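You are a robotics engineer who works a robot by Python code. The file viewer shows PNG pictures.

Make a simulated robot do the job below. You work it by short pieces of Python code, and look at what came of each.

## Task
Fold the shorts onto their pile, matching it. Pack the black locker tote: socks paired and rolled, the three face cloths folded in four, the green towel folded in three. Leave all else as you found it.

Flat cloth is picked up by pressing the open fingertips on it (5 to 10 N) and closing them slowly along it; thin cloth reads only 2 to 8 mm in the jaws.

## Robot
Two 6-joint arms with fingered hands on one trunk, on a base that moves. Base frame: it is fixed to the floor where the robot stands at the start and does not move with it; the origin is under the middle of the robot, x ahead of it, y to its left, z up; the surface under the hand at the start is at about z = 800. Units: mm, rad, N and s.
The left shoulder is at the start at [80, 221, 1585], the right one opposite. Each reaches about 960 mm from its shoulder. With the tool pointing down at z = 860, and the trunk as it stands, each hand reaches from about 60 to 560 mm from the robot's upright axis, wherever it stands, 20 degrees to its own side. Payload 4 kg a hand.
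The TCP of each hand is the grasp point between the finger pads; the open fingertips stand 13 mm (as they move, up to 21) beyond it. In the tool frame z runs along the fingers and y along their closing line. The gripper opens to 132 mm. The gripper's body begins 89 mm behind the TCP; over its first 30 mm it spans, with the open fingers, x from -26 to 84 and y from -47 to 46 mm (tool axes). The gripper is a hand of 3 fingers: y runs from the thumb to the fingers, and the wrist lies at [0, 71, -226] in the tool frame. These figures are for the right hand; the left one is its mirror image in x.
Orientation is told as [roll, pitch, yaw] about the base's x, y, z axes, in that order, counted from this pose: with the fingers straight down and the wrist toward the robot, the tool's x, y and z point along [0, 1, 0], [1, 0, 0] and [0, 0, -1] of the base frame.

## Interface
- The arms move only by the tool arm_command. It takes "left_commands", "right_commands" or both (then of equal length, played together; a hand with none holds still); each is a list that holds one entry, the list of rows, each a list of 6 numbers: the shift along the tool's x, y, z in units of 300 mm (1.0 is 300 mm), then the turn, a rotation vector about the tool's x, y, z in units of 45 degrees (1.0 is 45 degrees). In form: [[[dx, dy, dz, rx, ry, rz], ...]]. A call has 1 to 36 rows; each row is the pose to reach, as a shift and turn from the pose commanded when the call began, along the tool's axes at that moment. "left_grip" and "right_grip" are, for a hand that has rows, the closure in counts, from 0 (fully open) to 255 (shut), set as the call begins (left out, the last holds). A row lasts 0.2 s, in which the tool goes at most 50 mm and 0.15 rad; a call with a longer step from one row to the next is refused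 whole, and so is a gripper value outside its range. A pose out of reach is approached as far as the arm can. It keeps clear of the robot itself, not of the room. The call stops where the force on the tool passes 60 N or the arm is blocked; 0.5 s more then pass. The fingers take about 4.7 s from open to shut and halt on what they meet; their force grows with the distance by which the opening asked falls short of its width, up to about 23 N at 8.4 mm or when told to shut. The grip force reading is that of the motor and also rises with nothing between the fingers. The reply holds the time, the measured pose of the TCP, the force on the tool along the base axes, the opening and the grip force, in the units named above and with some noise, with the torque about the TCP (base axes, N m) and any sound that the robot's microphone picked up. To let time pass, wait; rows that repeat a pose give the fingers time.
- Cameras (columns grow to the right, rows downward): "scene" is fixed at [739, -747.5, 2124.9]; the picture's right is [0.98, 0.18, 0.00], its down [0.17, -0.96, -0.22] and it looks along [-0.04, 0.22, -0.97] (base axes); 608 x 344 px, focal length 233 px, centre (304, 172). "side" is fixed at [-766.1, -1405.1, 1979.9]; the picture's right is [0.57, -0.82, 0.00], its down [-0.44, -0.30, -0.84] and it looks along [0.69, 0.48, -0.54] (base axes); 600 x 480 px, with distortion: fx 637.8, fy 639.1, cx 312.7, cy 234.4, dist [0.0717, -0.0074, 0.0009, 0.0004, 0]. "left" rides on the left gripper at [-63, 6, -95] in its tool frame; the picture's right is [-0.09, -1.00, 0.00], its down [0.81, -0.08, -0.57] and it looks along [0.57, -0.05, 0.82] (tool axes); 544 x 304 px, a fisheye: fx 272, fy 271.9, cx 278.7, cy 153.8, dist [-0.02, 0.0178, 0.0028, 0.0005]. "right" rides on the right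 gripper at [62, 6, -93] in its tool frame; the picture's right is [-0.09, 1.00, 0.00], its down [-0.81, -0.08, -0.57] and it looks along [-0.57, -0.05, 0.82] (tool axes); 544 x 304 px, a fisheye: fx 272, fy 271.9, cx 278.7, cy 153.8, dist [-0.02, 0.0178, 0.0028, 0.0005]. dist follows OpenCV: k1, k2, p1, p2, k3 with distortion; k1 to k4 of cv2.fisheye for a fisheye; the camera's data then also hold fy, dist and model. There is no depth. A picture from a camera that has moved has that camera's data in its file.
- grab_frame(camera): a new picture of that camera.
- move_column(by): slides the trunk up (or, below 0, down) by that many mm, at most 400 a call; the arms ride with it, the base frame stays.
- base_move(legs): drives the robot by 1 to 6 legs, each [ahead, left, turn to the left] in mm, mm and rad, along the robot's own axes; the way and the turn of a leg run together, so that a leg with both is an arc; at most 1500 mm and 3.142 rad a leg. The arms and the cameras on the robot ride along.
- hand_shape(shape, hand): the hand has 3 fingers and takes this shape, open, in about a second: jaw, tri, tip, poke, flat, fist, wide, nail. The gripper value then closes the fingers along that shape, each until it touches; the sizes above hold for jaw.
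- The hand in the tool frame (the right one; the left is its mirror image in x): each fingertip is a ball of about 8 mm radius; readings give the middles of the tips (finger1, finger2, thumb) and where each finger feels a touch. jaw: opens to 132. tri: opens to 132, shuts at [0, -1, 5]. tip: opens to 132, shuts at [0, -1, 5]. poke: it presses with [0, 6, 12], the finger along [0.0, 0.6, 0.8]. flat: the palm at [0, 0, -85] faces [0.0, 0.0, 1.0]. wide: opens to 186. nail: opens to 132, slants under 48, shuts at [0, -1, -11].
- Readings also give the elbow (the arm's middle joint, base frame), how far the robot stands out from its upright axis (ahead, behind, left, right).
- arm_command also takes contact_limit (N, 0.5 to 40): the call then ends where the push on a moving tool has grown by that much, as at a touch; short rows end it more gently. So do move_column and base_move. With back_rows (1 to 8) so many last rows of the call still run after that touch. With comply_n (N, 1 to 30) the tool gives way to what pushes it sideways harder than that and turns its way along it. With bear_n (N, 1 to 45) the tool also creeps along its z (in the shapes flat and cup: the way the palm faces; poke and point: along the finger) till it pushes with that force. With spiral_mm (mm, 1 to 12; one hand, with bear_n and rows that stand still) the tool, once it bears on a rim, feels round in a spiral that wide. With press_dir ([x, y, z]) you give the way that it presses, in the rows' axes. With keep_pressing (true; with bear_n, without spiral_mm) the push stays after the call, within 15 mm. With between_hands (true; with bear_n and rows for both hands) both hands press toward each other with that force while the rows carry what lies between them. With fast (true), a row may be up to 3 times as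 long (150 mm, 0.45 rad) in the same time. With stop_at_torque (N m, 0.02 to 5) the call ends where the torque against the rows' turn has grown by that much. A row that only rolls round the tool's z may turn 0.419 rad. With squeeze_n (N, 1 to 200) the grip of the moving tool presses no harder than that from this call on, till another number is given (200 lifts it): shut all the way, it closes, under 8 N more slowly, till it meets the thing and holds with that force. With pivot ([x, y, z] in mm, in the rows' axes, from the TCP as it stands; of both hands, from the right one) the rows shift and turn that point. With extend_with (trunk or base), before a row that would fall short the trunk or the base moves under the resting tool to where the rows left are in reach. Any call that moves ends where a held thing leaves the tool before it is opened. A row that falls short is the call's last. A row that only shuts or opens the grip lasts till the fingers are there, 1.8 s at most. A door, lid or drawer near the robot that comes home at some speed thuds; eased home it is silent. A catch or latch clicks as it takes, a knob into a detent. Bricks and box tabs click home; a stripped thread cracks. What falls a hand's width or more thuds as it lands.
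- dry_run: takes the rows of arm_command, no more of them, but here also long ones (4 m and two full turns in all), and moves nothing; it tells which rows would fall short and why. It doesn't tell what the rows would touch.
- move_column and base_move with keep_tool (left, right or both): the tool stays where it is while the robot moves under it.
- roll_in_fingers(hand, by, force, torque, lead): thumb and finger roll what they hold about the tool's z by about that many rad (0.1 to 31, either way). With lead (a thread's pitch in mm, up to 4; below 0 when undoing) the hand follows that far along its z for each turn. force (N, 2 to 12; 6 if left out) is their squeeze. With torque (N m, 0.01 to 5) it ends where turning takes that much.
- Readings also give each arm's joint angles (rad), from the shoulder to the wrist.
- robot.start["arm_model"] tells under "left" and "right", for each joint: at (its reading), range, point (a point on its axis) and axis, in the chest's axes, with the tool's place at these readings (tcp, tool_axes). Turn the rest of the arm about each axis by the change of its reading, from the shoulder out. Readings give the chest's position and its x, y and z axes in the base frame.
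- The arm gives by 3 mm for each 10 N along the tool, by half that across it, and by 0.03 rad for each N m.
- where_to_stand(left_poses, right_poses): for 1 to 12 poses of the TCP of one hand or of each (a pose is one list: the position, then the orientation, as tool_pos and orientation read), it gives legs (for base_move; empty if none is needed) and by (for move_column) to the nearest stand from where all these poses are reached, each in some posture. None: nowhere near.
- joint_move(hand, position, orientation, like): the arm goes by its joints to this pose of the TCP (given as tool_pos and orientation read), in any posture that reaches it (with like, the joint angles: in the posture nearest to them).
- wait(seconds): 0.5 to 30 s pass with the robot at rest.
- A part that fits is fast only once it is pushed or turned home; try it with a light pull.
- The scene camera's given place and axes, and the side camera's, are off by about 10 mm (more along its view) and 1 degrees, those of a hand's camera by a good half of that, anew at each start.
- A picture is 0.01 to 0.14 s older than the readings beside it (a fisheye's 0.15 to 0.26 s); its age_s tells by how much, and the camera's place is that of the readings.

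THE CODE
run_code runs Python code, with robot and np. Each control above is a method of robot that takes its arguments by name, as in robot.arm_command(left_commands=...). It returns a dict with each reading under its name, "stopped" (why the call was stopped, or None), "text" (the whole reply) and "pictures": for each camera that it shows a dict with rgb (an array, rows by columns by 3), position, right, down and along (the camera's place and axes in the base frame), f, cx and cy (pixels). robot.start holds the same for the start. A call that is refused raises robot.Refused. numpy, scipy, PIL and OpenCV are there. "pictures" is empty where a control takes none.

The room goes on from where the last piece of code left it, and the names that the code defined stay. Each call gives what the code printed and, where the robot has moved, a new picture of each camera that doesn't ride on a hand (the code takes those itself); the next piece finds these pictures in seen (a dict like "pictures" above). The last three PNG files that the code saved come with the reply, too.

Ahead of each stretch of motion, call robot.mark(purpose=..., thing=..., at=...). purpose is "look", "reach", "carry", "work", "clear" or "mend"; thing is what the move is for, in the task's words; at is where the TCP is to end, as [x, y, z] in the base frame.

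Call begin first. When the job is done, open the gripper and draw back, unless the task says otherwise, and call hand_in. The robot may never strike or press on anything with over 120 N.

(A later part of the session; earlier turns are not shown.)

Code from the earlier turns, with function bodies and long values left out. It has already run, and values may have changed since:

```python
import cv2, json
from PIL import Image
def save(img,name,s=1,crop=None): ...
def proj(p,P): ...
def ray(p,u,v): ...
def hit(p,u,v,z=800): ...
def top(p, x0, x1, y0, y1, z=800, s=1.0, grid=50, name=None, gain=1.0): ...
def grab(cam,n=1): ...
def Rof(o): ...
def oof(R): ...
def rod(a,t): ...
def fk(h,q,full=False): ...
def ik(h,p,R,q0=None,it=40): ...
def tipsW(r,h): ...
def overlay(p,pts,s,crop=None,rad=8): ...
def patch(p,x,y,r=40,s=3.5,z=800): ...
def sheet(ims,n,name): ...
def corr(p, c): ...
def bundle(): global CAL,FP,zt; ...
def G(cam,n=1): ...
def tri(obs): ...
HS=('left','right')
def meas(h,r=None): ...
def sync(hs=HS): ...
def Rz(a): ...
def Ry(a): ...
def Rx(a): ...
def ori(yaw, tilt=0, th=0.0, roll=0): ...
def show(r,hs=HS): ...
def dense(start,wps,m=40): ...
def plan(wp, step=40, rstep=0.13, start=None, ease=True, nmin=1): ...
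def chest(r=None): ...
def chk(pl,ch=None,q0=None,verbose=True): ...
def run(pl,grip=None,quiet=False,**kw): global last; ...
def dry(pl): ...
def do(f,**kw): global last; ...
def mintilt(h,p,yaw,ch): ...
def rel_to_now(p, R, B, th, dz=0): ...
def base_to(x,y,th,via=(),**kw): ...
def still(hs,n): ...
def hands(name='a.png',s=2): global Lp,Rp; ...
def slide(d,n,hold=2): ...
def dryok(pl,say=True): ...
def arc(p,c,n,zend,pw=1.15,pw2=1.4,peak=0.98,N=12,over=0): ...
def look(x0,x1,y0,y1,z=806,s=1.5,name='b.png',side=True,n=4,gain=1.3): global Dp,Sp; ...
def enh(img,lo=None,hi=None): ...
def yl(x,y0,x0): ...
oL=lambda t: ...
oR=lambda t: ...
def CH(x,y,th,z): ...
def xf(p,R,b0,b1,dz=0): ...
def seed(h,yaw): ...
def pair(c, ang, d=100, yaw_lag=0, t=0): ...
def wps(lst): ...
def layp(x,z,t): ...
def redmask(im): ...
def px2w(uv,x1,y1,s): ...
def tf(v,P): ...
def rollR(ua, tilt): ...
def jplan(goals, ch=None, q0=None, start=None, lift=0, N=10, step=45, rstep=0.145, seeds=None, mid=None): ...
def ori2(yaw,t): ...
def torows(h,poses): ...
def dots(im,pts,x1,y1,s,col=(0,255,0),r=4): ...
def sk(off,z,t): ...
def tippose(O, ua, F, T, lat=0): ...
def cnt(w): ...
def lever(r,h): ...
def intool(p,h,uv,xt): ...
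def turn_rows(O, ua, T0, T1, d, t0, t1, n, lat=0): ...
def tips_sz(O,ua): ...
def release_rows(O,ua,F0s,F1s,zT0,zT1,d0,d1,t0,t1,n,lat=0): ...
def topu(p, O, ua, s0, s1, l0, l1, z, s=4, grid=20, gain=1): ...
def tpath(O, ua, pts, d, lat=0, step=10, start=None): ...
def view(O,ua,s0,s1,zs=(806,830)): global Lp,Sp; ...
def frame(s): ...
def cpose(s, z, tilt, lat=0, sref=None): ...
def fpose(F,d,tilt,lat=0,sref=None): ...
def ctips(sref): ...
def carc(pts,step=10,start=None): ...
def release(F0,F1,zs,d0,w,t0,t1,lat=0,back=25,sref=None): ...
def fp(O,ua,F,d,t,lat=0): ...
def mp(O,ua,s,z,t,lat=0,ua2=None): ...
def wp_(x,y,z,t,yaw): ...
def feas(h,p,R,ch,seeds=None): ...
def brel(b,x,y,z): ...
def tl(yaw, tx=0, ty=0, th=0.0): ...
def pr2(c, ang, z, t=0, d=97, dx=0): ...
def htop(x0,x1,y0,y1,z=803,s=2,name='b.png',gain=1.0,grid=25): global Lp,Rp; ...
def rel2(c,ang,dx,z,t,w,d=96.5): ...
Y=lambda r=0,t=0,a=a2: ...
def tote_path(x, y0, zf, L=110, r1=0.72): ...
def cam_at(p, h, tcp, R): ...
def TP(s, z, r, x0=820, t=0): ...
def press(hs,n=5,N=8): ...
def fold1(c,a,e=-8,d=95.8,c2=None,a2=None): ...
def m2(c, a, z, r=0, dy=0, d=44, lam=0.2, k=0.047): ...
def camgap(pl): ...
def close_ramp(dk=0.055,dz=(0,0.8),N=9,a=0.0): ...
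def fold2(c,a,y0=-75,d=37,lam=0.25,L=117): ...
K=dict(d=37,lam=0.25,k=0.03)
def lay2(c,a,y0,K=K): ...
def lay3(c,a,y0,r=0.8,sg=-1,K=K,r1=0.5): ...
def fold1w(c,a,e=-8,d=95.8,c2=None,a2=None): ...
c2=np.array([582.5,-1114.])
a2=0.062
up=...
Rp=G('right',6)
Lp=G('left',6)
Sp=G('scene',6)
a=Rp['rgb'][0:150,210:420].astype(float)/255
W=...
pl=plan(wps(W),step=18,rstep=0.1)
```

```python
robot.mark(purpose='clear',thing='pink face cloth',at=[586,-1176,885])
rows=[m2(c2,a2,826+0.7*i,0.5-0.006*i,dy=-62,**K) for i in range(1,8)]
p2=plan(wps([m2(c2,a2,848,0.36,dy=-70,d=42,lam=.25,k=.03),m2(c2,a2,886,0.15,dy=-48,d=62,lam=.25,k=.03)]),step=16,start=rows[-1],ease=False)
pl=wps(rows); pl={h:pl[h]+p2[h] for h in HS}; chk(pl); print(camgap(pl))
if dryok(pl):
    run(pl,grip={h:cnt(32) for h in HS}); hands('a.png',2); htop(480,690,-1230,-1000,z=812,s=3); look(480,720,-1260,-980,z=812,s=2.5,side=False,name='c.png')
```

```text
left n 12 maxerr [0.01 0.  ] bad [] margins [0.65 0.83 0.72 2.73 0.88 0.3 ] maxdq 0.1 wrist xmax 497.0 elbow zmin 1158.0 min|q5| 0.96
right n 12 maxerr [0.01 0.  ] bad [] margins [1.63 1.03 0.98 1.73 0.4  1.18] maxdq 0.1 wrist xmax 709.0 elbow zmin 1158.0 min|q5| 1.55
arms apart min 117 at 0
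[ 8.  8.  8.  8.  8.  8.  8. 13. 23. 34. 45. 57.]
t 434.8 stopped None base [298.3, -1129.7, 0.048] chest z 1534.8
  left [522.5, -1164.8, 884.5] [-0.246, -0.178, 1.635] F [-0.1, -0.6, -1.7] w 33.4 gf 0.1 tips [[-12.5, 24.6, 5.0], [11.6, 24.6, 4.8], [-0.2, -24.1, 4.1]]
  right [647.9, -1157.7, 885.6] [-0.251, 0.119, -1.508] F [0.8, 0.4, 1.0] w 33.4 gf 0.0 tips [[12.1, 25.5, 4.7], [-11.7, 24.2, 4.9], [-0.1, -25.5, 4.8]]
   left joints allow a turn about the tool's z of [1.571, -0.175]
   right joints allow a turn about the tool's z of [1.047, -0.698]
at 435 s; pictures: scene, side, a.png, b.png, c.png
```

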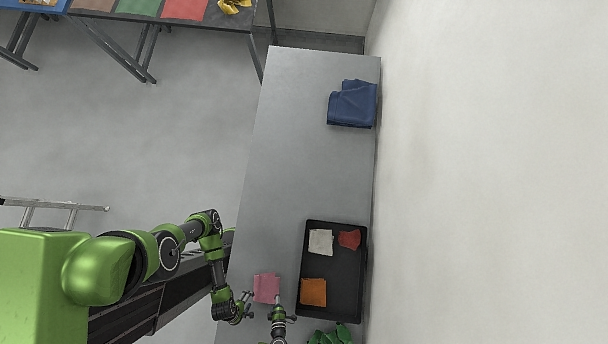

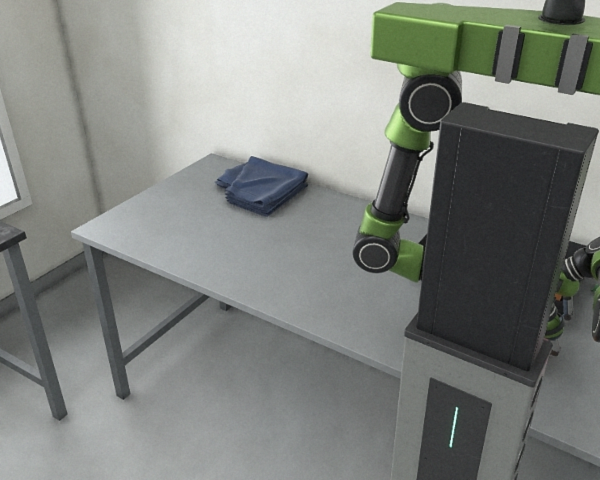

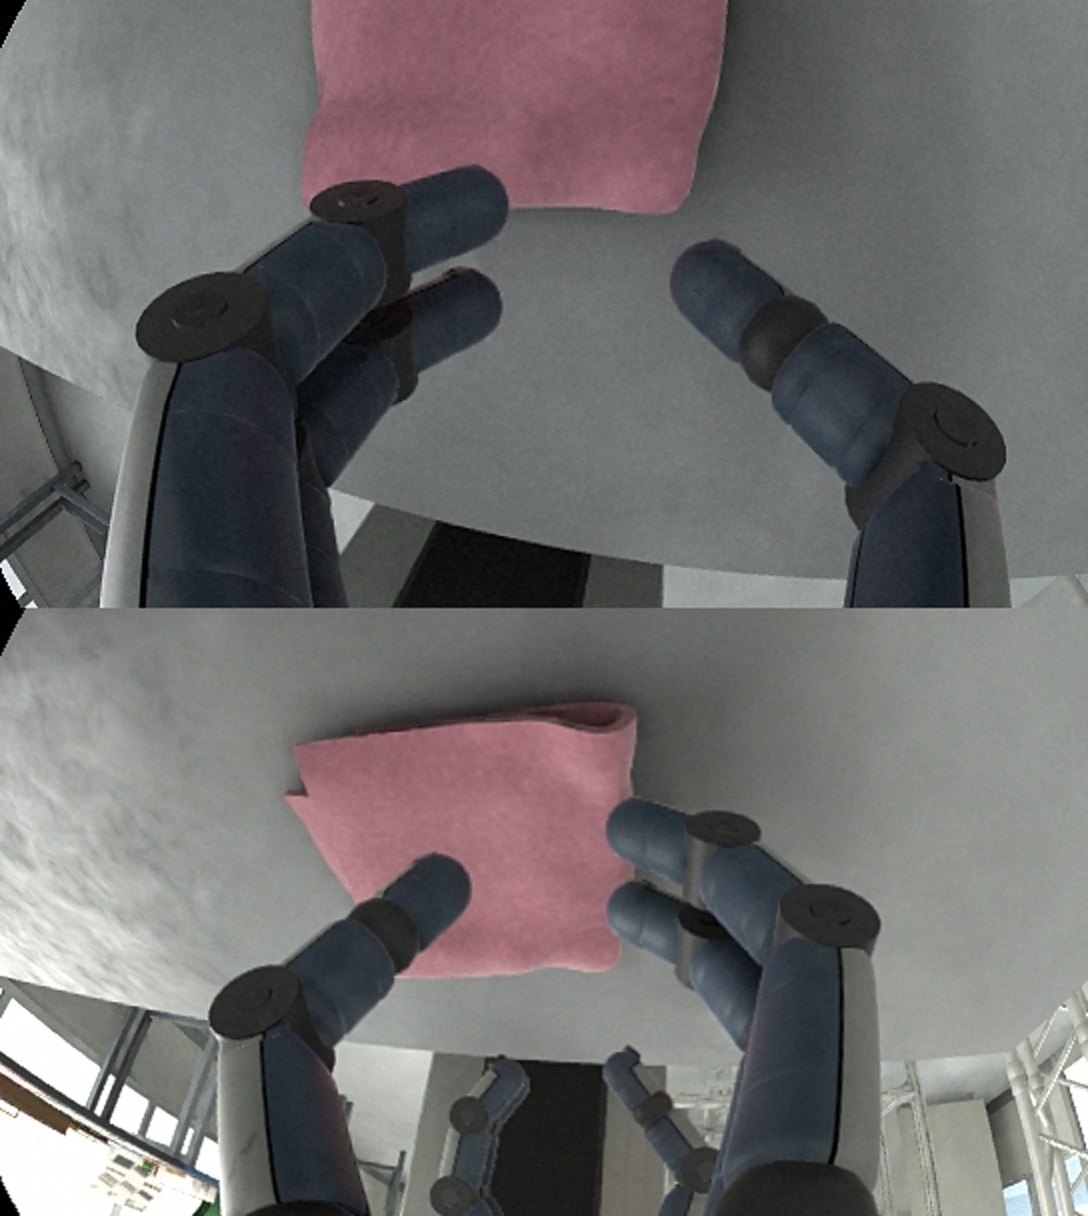

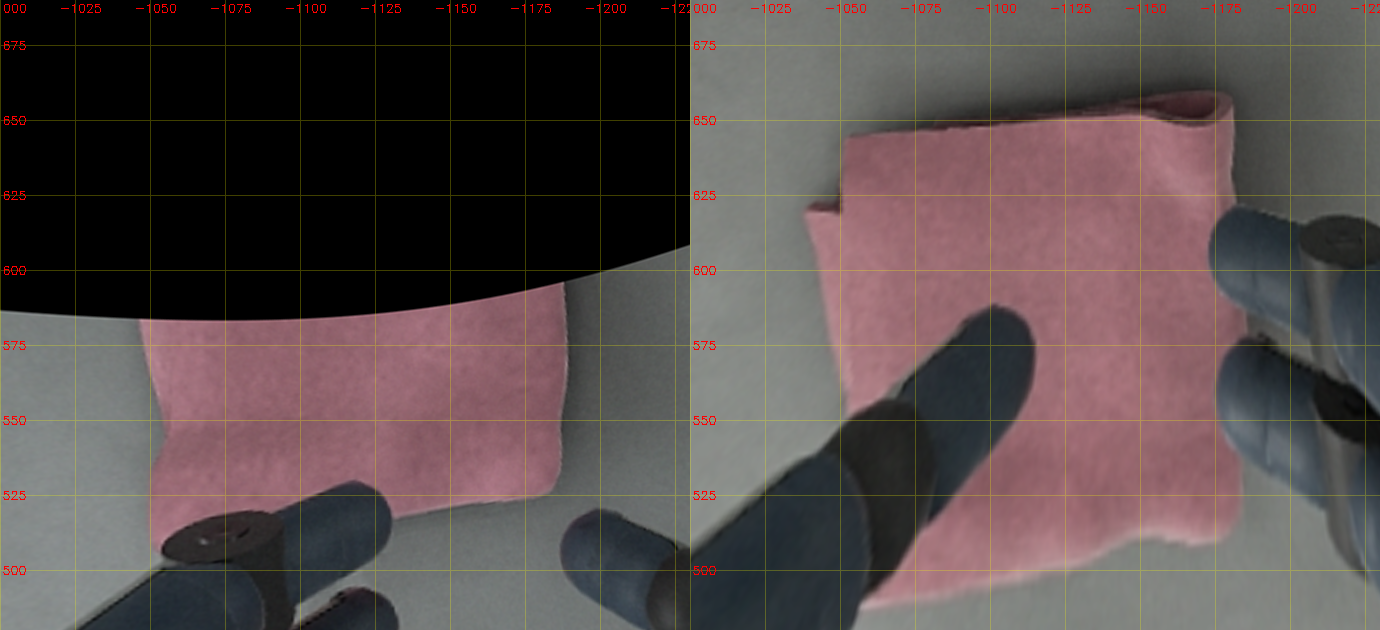

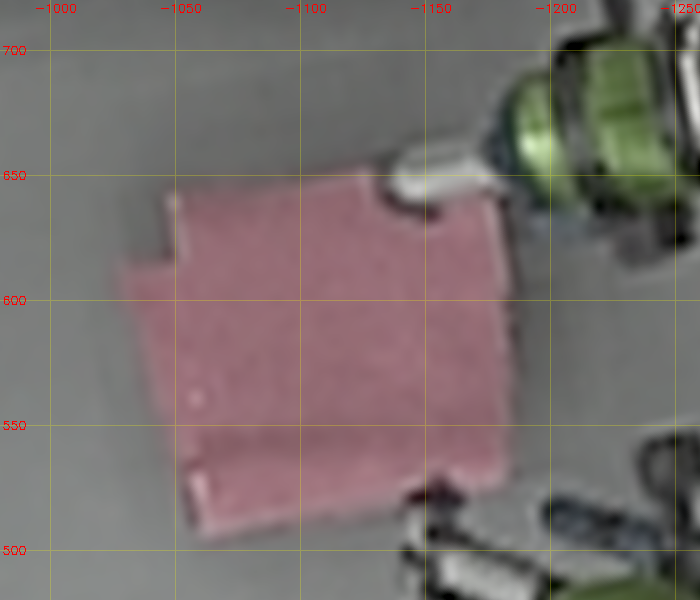

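```python
Lh=lambda x,y,z,t=0,a=0.15,r=0:(np.array([x,y,z],float),ori(0,t,a,r))
Rwait=(np.array([690,-1300,900.]),ori(-np.pi/2,0.05,0.06))
W={'left':[(np.array([545,-1100,892.]),ori(0.85,0.32,0.06)),Lh(575,-1058,862,0.18)],'right':[(np.array([672,-1235,897.]),ori(-np.pi/2,-0.08,0.06)),Rwait]}
plA=plan(W,step=30); chk(plA); print(camgap(plA)); print(dryok(plA))
path=[Lh(578,-1058,819),Lh(582,-1075,880,0.2,0.12),Lh(590,-1115,970,0.45,0.08),Lh(595,-1120,1030,0.6,0.05),Lh(592,-1070,990,0.5,0.05),Lh(586,-1010,900,0.25,0.05),Lh(583,-975,824,0.0,0.05)]
pl={'left':plA['left']+path,'right':plA['right']+[Rwait]*len(path)}; chk(pl); print(dryok(pl))
for z in (900,950,1000,1030):
    print(z,[(t,feas('left',*Lh(590,-1110,z,t,0.05),chest())[0]) for t in (0.1,0.2,0.3,0.4,0.5,0.6)])
```

```text
left n 13 maxerr [0.02 0.  ] bad [] margins [0.7  0.71 0.61 2.36 0.12 0.44] maxdq 0.22 wrist xmax 604.0 elbow zmin 1162.0 min|q5| 0.97
right n 13 maxerr [0. 0.] bad [] margins [1.65 0.94 0.78 2.03 0.37 1.19] maxdq 0.04 wrist xmax 708.0 elbow zmin 1158.0 min|q5| 1.55
arms apart min 176 at 0
[ 56.  53.  51.  52.  57.  64.  71.  78.  86.  95. 104. 113. 118.]
True
left n 20 maxerr [5.41 0.02] bad [19] margins [0.7  0.71 0.36 2.36 0.   0.44] maxdq 0.39 wrist xmax 654.0 elbow zmin 1158.0 min|q5| 0.97
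right n 20 maxerr [0. 0.] bad [] margins [1.65 0.94 0.78 2.03 0.37 1.19] maxdq 0.04 wrist xmax 708.0 elbow zmin 1158.0 min|q5| 1.55
arms apart min 176 at 0
True
900 [(0.1, (15.6, -0.0, 4)), (0.2, (0.0, -0.03, 4)), (0.3, (0.0, -0.12, 4)), (0.4, (0.0, -0.2, 4)), (0.5, (0.0, -0.3, 4)), (0.6, (0.0, -0.39, 4))]
950 [(0.1, (62.3, -0.0, 4)), (0.2, (35.5, -0.0, 4)), (0.3, (7.9, -0.0, 4)), (0.4, (0.0, -0.06, 4)), (0.5, (0.0, -0.15, 4)), (0.6, (0.0, -0.24, 4))]
1000 [(0.1, (113.3, -0.0, 4)), (0.2, (85.9, -0.0, 4)), (0.3, (57.1, -0.0, 4)), (0.4, (27.7, -0.0, 4)), (0.5, (0.0, -0.0, 4)), (0.6, (0.0, -0.09, 4))]
1030 [(0.1, (146.5, -0.0, 4)), (0.2, (119.5, -0.0, 4)), (0.3, (90.2, -0.0, 4)), (0.4, (59.8, -0.0, 4)), (0.5, (29.3, -0.0, 4)), (0.6, (0.0, -0.0, 4))]
at 435 s; pictures: scene, side
```

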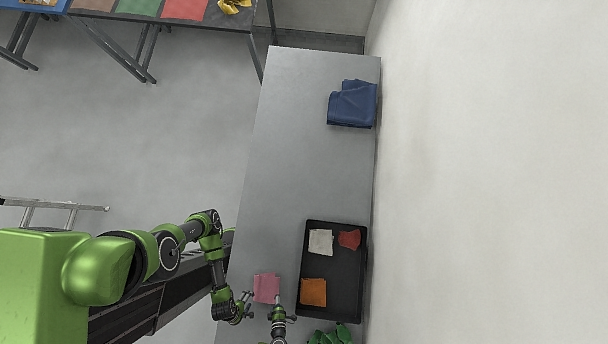

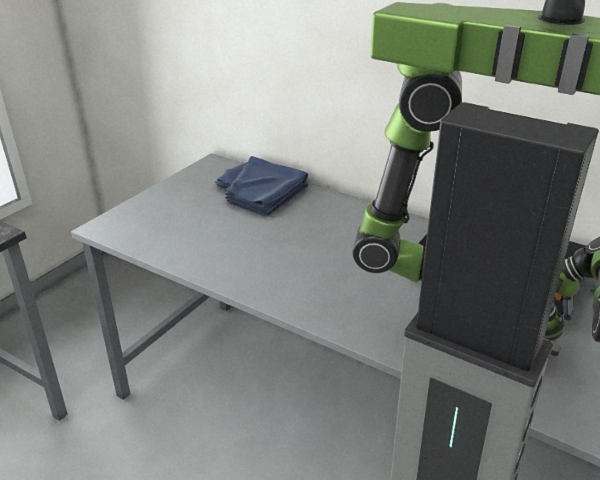

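```python
robot.mark(purpose='mend',thing='pink face cloth',at=[578,-1058,819])
W={'left':[(np.array([545,-1100,892.]),ori(0.85,0.32,0.06)),Lh(575,-1058,856,0.16)],'right':[(np.array([672,-1235,897.]),ori(-np.pi/2,-0.08,0.06)),Rwait]}
plA=plan(W,step=30); chk(plA)
if dryok(plA):
    run(plA,grip={'left':cnt(36)}); hands('a.png',2); htop(480,690,-1200,-980,z=809,s=3)
```

```text
left n 13 maxerr [0.02 0.  ] bad [] margins [0.7  0.71 0.61 2.35 0.12 0.44] maxdq 0.22 wrist xmax 608.0 elbow zmin 1161.0 min|q5| 0.97
right n 13 maxerr [0. 0.] bad [] margins [1.65 0.94 0.78 2.03 0.37 1.19] maxdq 0.04 wrist xmax 708.0 elbow zmin 1158.0 min|q5| 1.55
arms apart min 176 at 0
t 438.4 stopped None base [298.3, -1129.7, 0.048] chest z 1534.8
  left [574.3, -1057.6, 854.3] [0.0, -0.162, 0.154] F [-0.7, -0.2, -0.5] w 37.0 gf 0.0 tips [[-12.3, 26.0, 5.6], [11.6, 26.6, 5.1], [0.6, -27.0, 4.0]]
  right [690.6, -1300.5, 900.1] [0.047, -0.003, -1.51] F [0.9, 0.5, 0.2] w 33.4 gf 0.1 tips [[12.1, 25.5, 4.7], [-11.7, 24.2, 4.9], [-0.1, -25.5, 4.8]]
   left joints allow a turn about the tool's z of [0.349, -2.094]
   right joints allow a turn about the tool's z of [1.396, -0.698]
at 438 s; pictures: scene, side, a.png, b.png
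```

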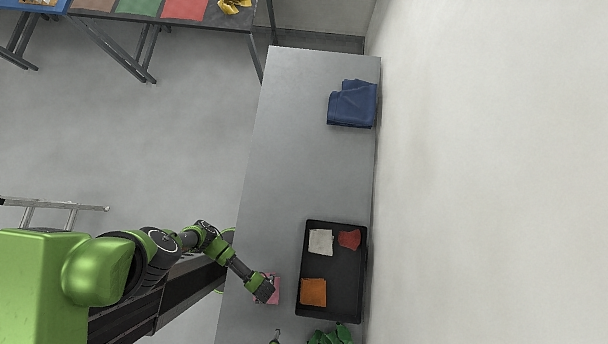

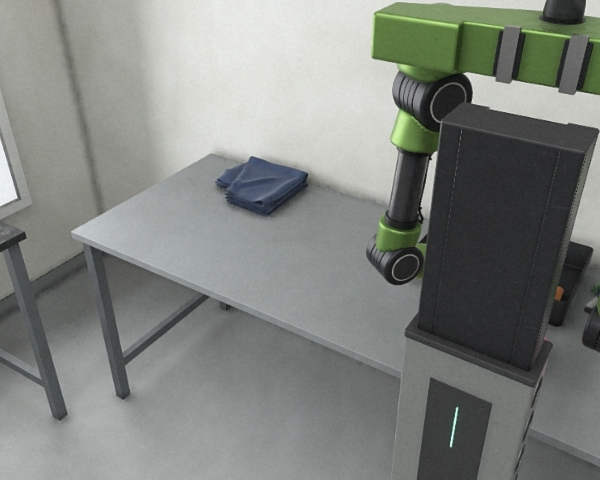

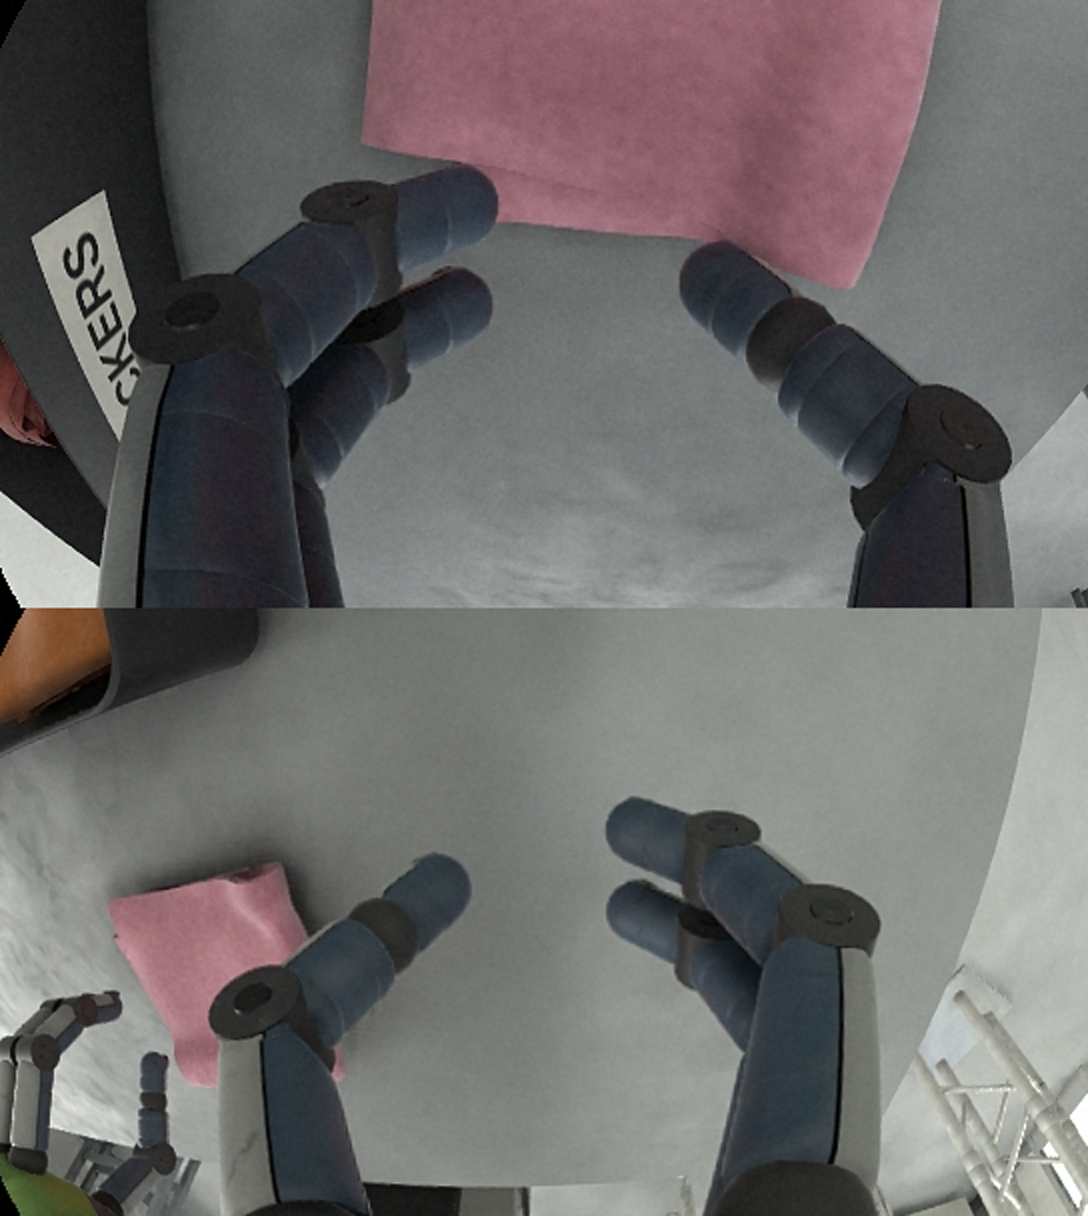

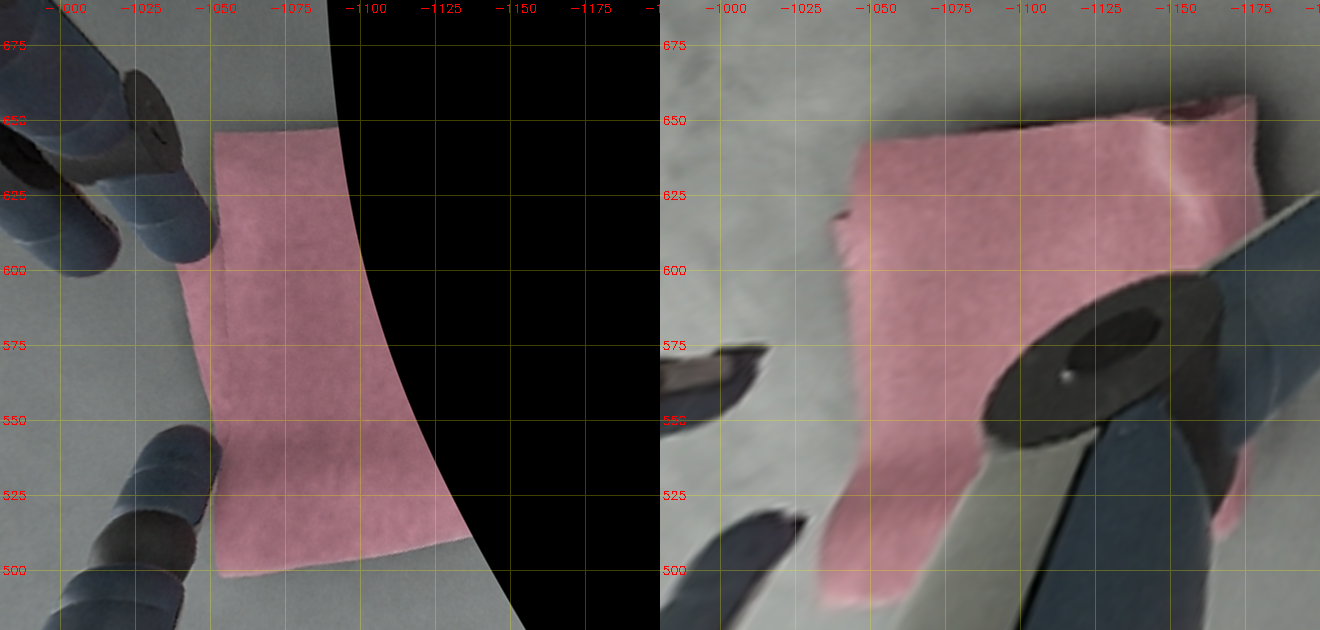

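```python
pl=plan({'left':[Lh(578,-1059,838,0.08,0.13),Lh(579,-1060,824,0.0,0.13)]},step=16); chk(pl)
if dryok(pl):
    run(pl,quiet=True); press(['left'],n=4,N=7)
    run(still(['left'],5),grip={'left':255},bear_n=8)
    hands('a.png',2)
```

```text
left n 4 maxerr [0. 0.] bad [] margins [1.29 0.94 0.9  2.46 0.07 2.29] maxdq 0.08 wrist xmax 649.0 elbow zmin 1158.0 min|q5| 1.89
left at [578.9, -1059.6, 821.7] dF [0.5 0.2 3.2] lever tool x,y -10 2
t 443.9 stopped None base [298.3, -1129.7, 0.048] chest z 1534.9
  left [579.1, -1059.5, 819.7] [-0.003, -0.005, 0.133] F [0.8, 1.2, 7.0] w 2.6 gf 23.2 tips [[-11.5, 15.0, 3.7], [11.8, 6.1, 5.7], [-0.1, -7.3, 4.5]]
   left_mean force [0.72, 1.02, 6.26]
   right_mean force [0.9, 0.3, 0.26]
   left joints allow a turn about the tool's z of [0.349, -2.269]
at 444 s; pictures: scene, side, a.png
```

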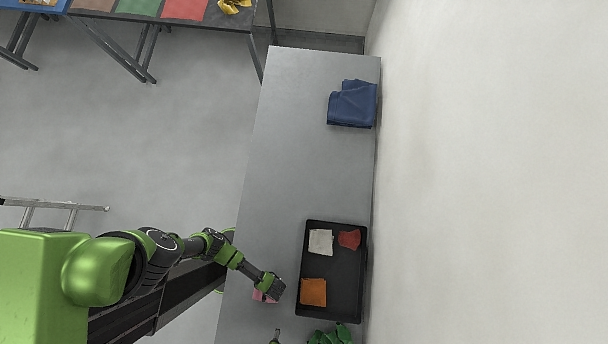

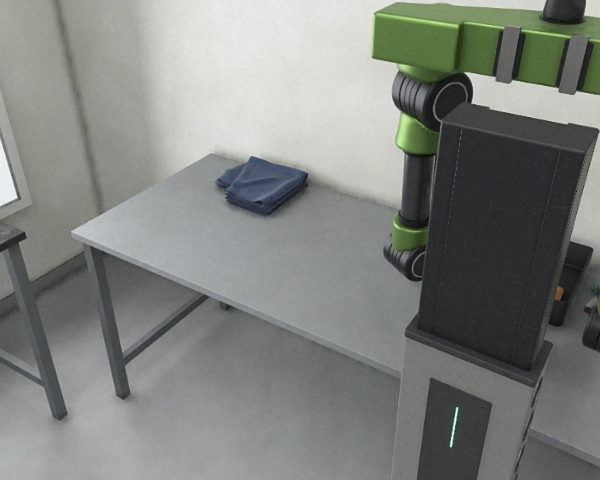

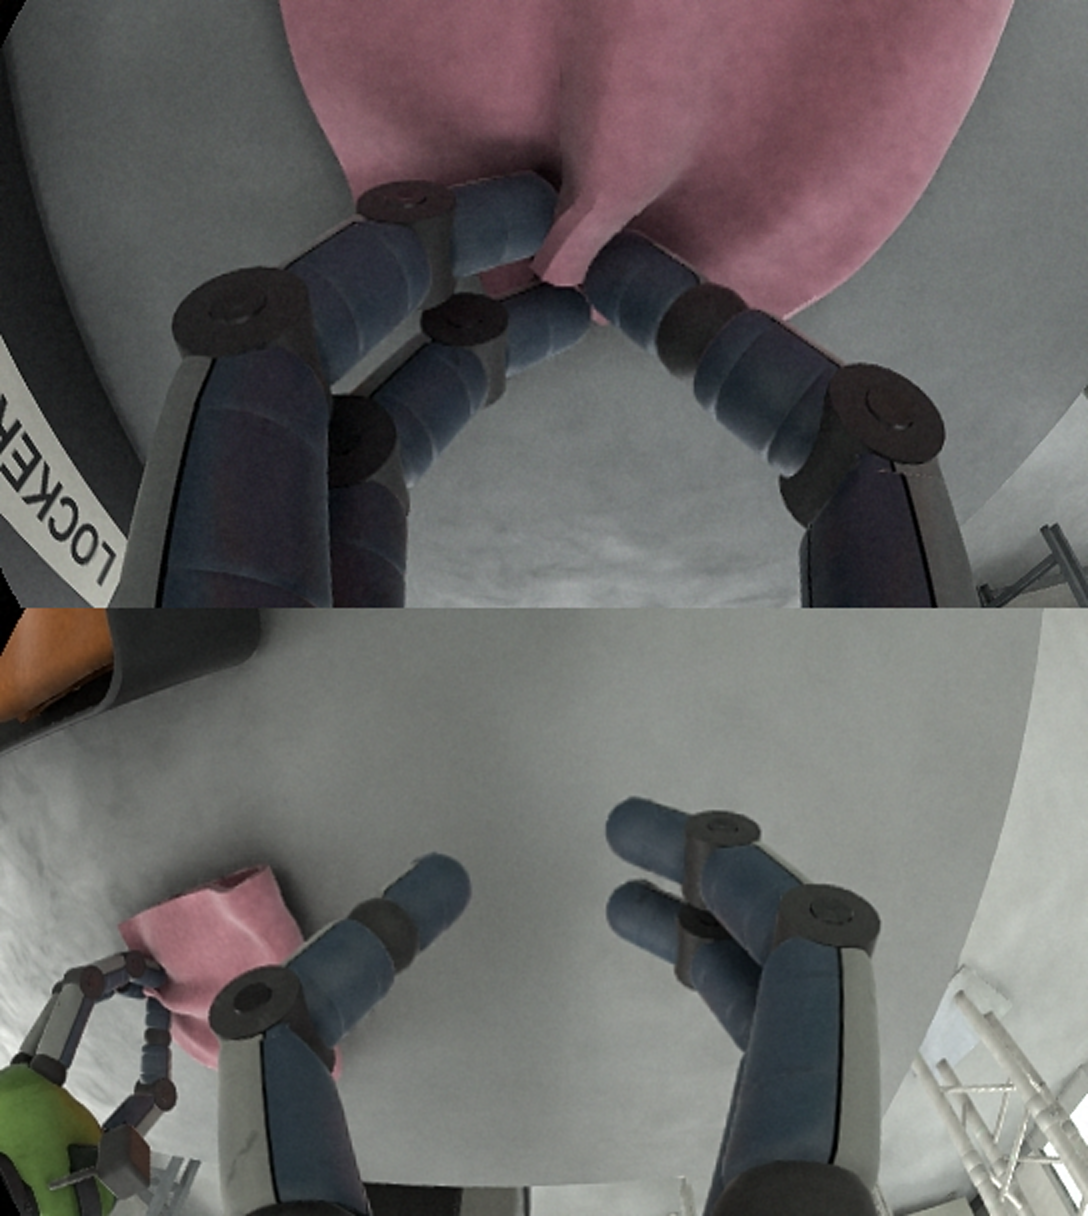

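```python
robot.mark(purpose='mend',thing='pink face cloth',at=[583,-975,824])
pl=plan({'left':[Lh(580,-1066,850,0.1,0.12),Lh(583,-1088,905,0.27,0.1)]},step=24); chk(pl)
if dryok(pl):
    run(pl); hands('a.png',2)
```

```text
left n 5 maxerr [0. 0.] bad [] margins [1.15 0.92 0.71 2.48 0.08 2.17] maxdq 0.12 wrist xmax 640.0 elbow zmin 1158.0 min|q5| 1.92
t 445.4 stopped None base [298.3, -1129.7, 0.048] chest z 1534.8
  left [582.2, -1087.7, 904.8] [-0.004, -0.272, 0.099] F [-0.6, 0.1, -1.6] w 1.3 gf 22.8 tips [[-11.7, 16.7, 4.5], [11.7, 0.9, 2.7], [0.3, -0.7, 1.3]]
   left joints allow a turn about the tool's z of [0.175, -2.094]
at 445 s; pictures: scene, side, a.png
```

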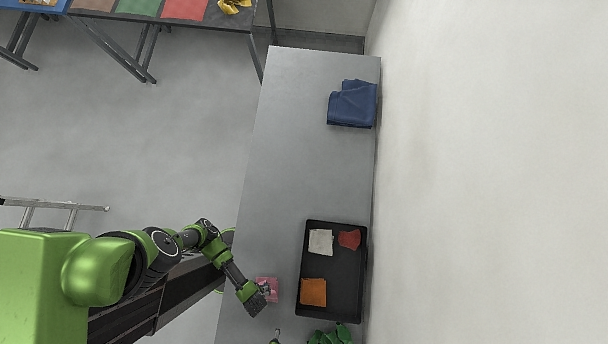

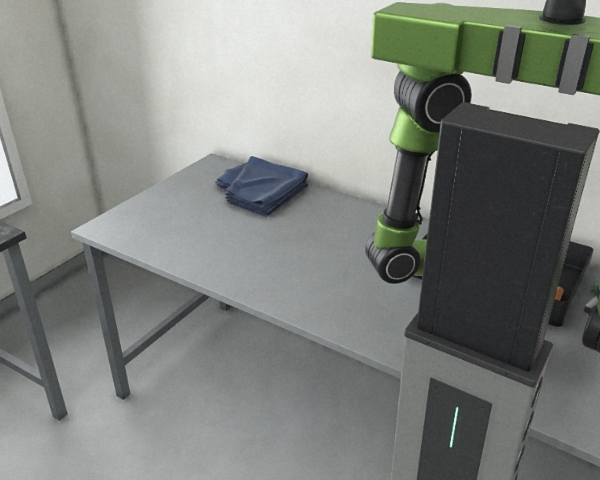

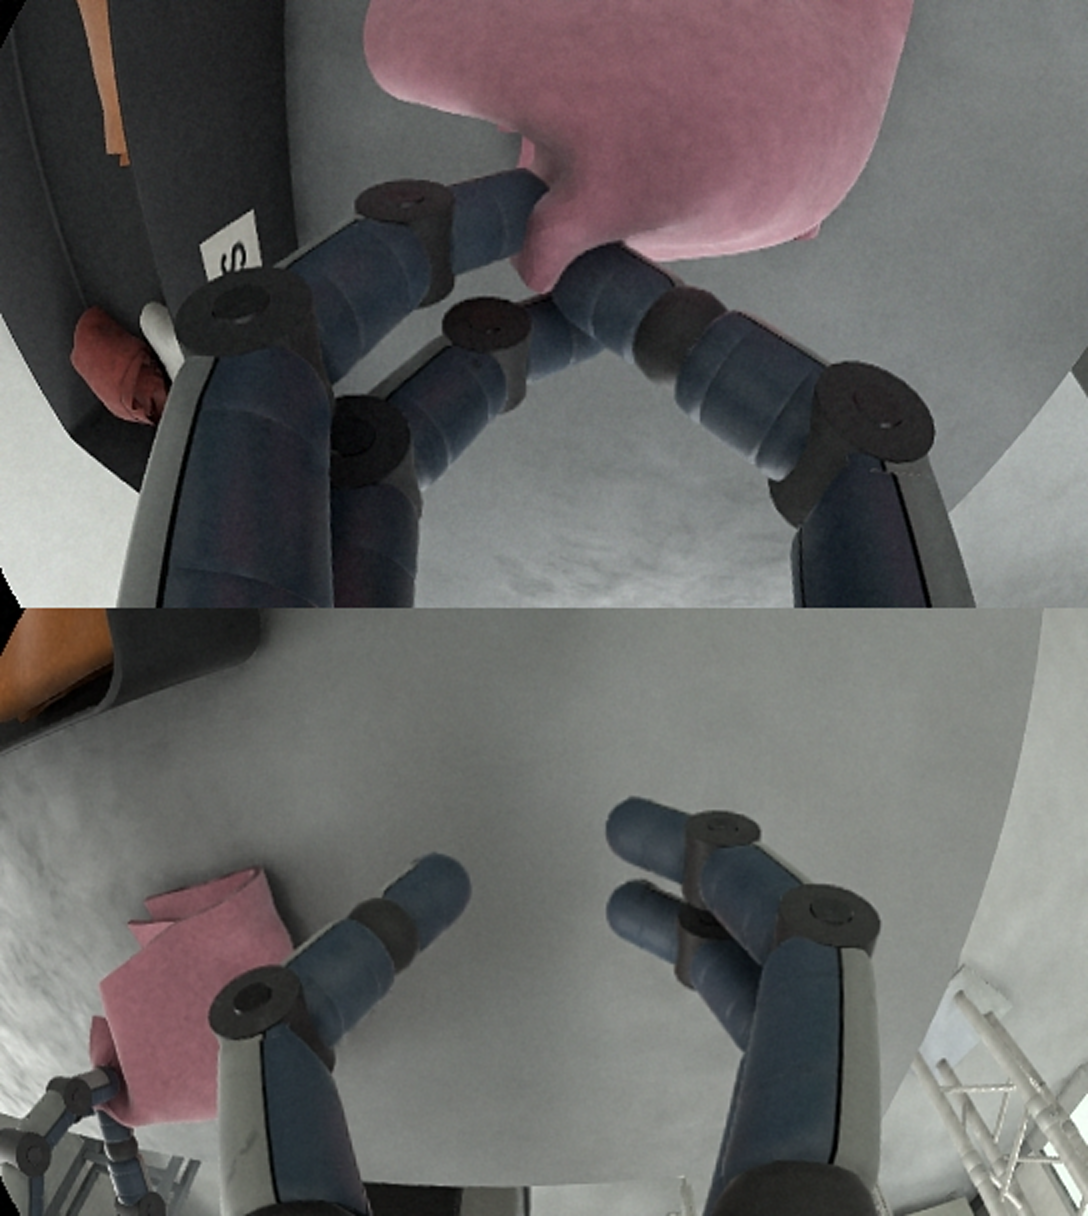

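```python
Rp=G('right',5)
save(Rp['rgb'][115:270,30:170],'a.png',6)
print('B',hit(Rp,73,146,804).round(),'I2',hit(Rp,64.5,157,807).round(),'fold',hit(Rp,131,130,804).round())
Image.fromarray(top(Rp,560,690,-1200,-1020,z=806,s=4,grid=10)).save('b.png')
```

```text
B [  638. -1075.   804.] I2 [  625. -1056.   807.] fold [  652. -1163.   804.]
at 445 s; pictures: a.png, b.png
```

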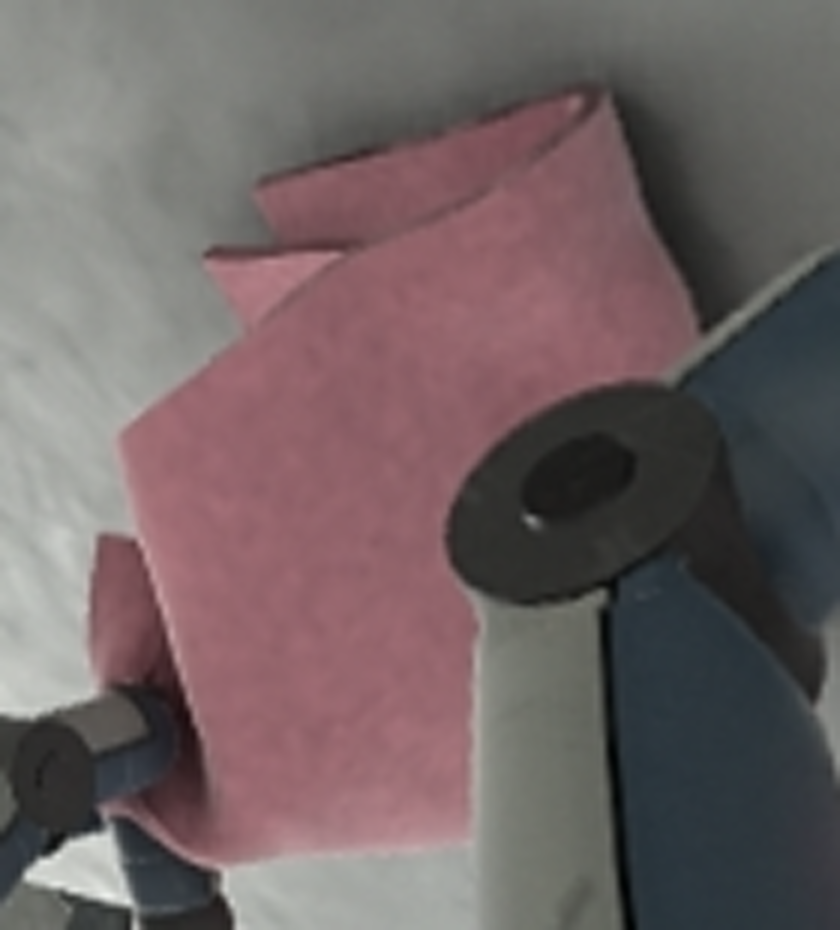

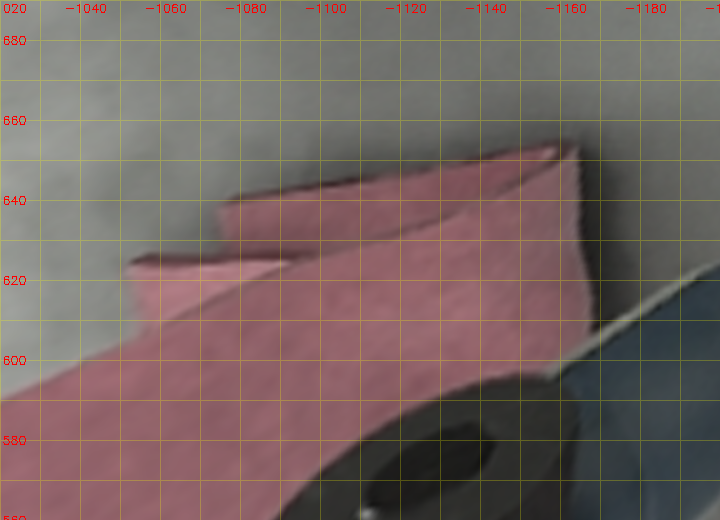

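```python
pl=plan({'left':[Lh(587,-1110,960,0.45,0.07),Lh(590,-1112,1005,0.58,0.05),Lh(590,-1095,1022,0.62,0.05)]},step=24); chk(pl)
if dryok(pl):
    run(pl); hands('a.png',2)
```

```text
left n 7 maxerr [0. 0.] bad [] margins [0.91 0.82 0.32 2.56 0.04 2.02] maxdq 0.07 wrist xmax 585.0 elbow zmin 1162.0 min|q5| 1.92
t 447.4 stopped None base [298.3, -1129.7, 0.048] chest z 1534.8
  left [589.2, -1094.5, 1021.6] [0.0, -0.62, 0.054] F [-0.9, -1.4, -3.0] w 1.1 gf 22.7 tips [[-12.1, 15.0, 5.5], [11.7, 0.9, 2.7], [0.3, -0.7, 1.3]]
   left joints allow a turn about the tool's z of [0.0, -1.745]
at 448 s; pictures: scene, side, a.png
```

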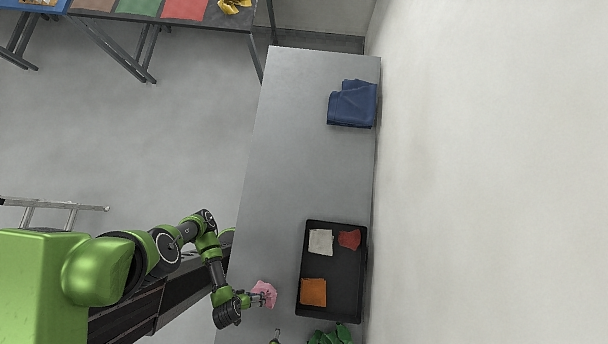

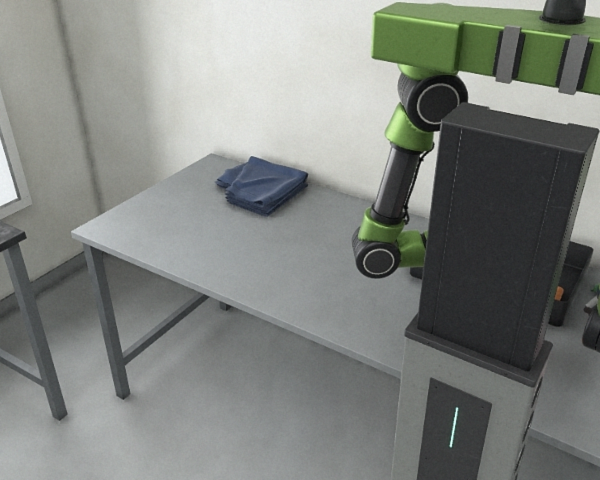

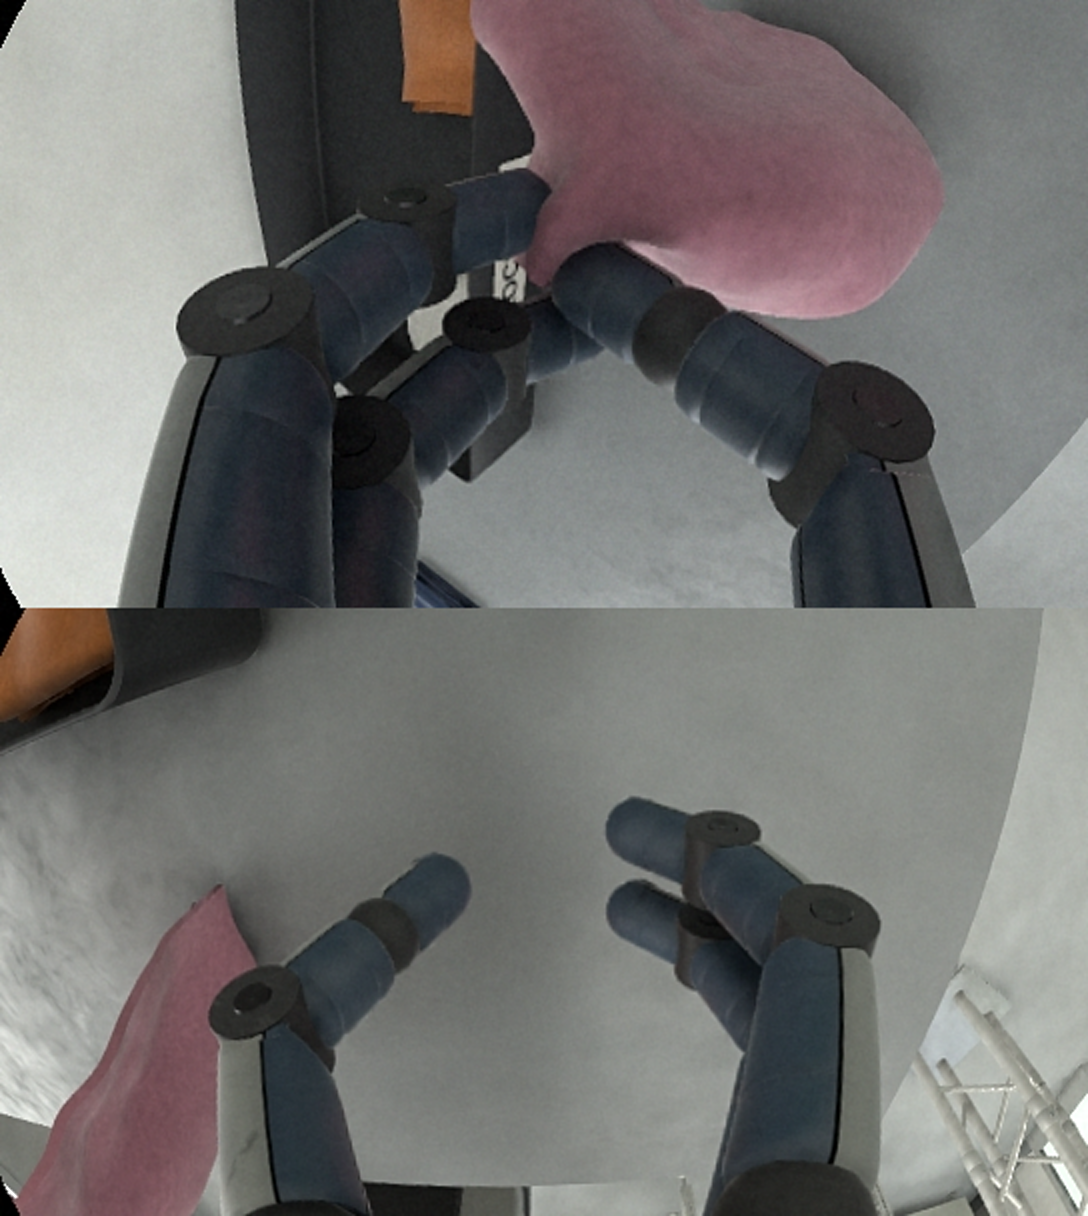

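```python
Rp=G('right',5); Sp=G('scene',6); Lp=G('left',4)
a=cv2.resize(Rp['rgb'][120:304,0:170],None,fx=4,fy=4,interpolation=cv2.INTER_CUBIC)
b=cv2.resize(Sp['rgb'][268:320,240:292],(736,736),interpolation=cv2.INTER_CUBIC)
Image.fromarray(np.hstack([a,b])).save('a.png')
for z in (803,815,830): print(hit(Rp,111,138,z).round(), hit(Rp,97,146,z).round(), hit(Lp,412,18,z).round())
```

```text
[  644. -1134.   803.] [  636. -1111.   803.] [  594. -1141.   803.]
[  650. -1144.   815.] [  642. -1122.   815.] [  592. -1142.   815.]
[  658. -1156.   830.] [  651. -1136.   830.] [  590. -1142.   830.]
at 448 s; pictures: a.png
```

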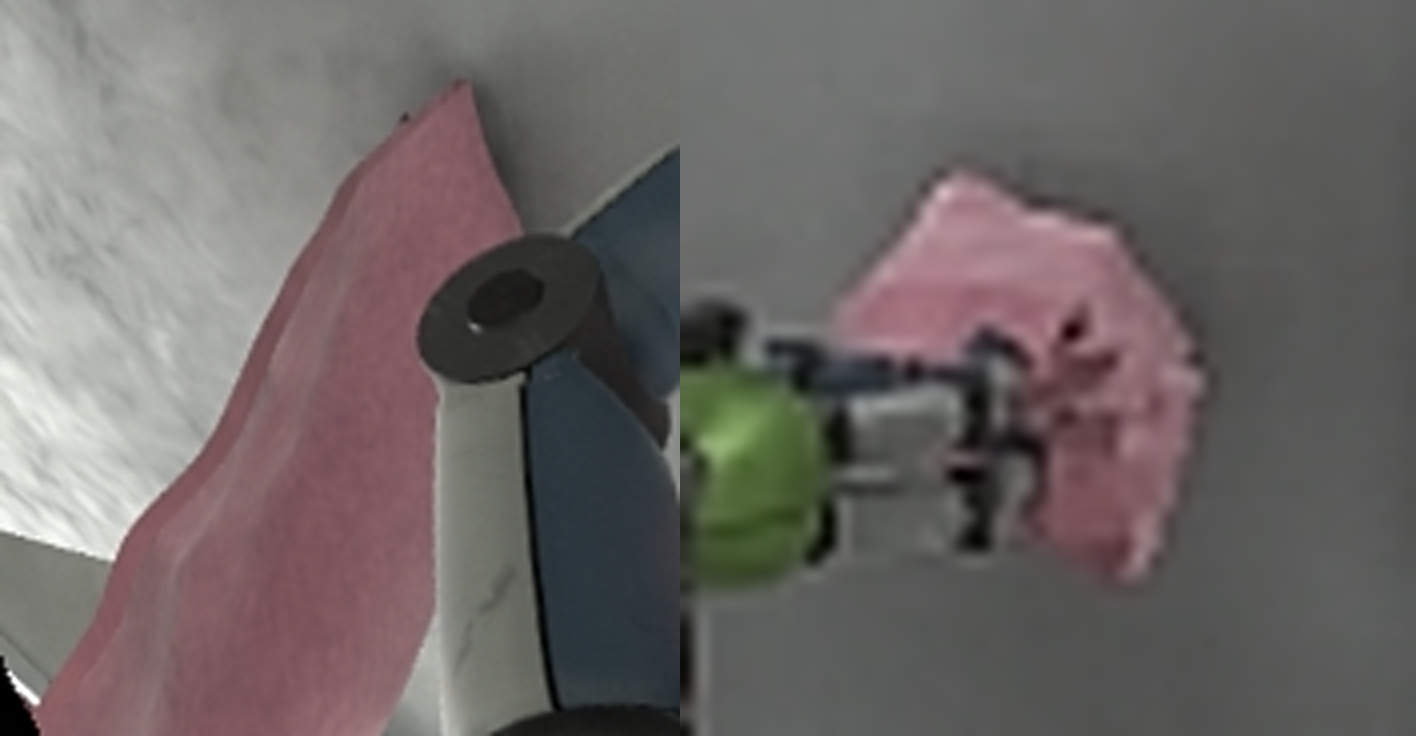

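```python
p1=plan({'left':[Lh(592,-1130,1046,0.72,0.05),Lh(592,-1140,1052,0.75,0.05)]},step=22)
p2=plan({'left':[Lh(590,-1085,1040,0.7,0.05),Lh(588,-1025,1010,0.6,0.05),Lh(586,-985,950,0.43,0.05),Lh(583,-960,880,0.22,0.05),Lh(580,-950,828,0.07,0.05)]},step=22,start={'left':p1['left'][-1]})
pl={'left':p1['left']+p2['left']}; chk(pl)
if dryok(pl):
    run(pl); hands('a.png',2); look(440,760,-1280,-860,z=806,s=2.2,side=False)
```

```text
left n 20 maxerr [0. 0.] bad [] margins [0.74 0.67 0.24 2.73 0.02 1.9 ] maxdq 0.11 wrist xmax 635.0 elbow zmin 1161.0 min|q5| 1.91
t 452.9 stopped None base [298.3, -1129.7, 0.048] chest z 1534.9
  left [579.3, -949.4, 828.0] [-0.002, -0.072, 0.051] F [-0.7, 0.2, 0.8] w 1.0 gf 23.2 tips [[-12.1, 14.3, 5.0], [11.7, 0.9, 2.7], [0.3, -0.7, 1.3]]
   left joints allow a turn about the tool's z of [3.142, -2.618]
at 453 s; pictures: scene, side, a.png, b.png
```

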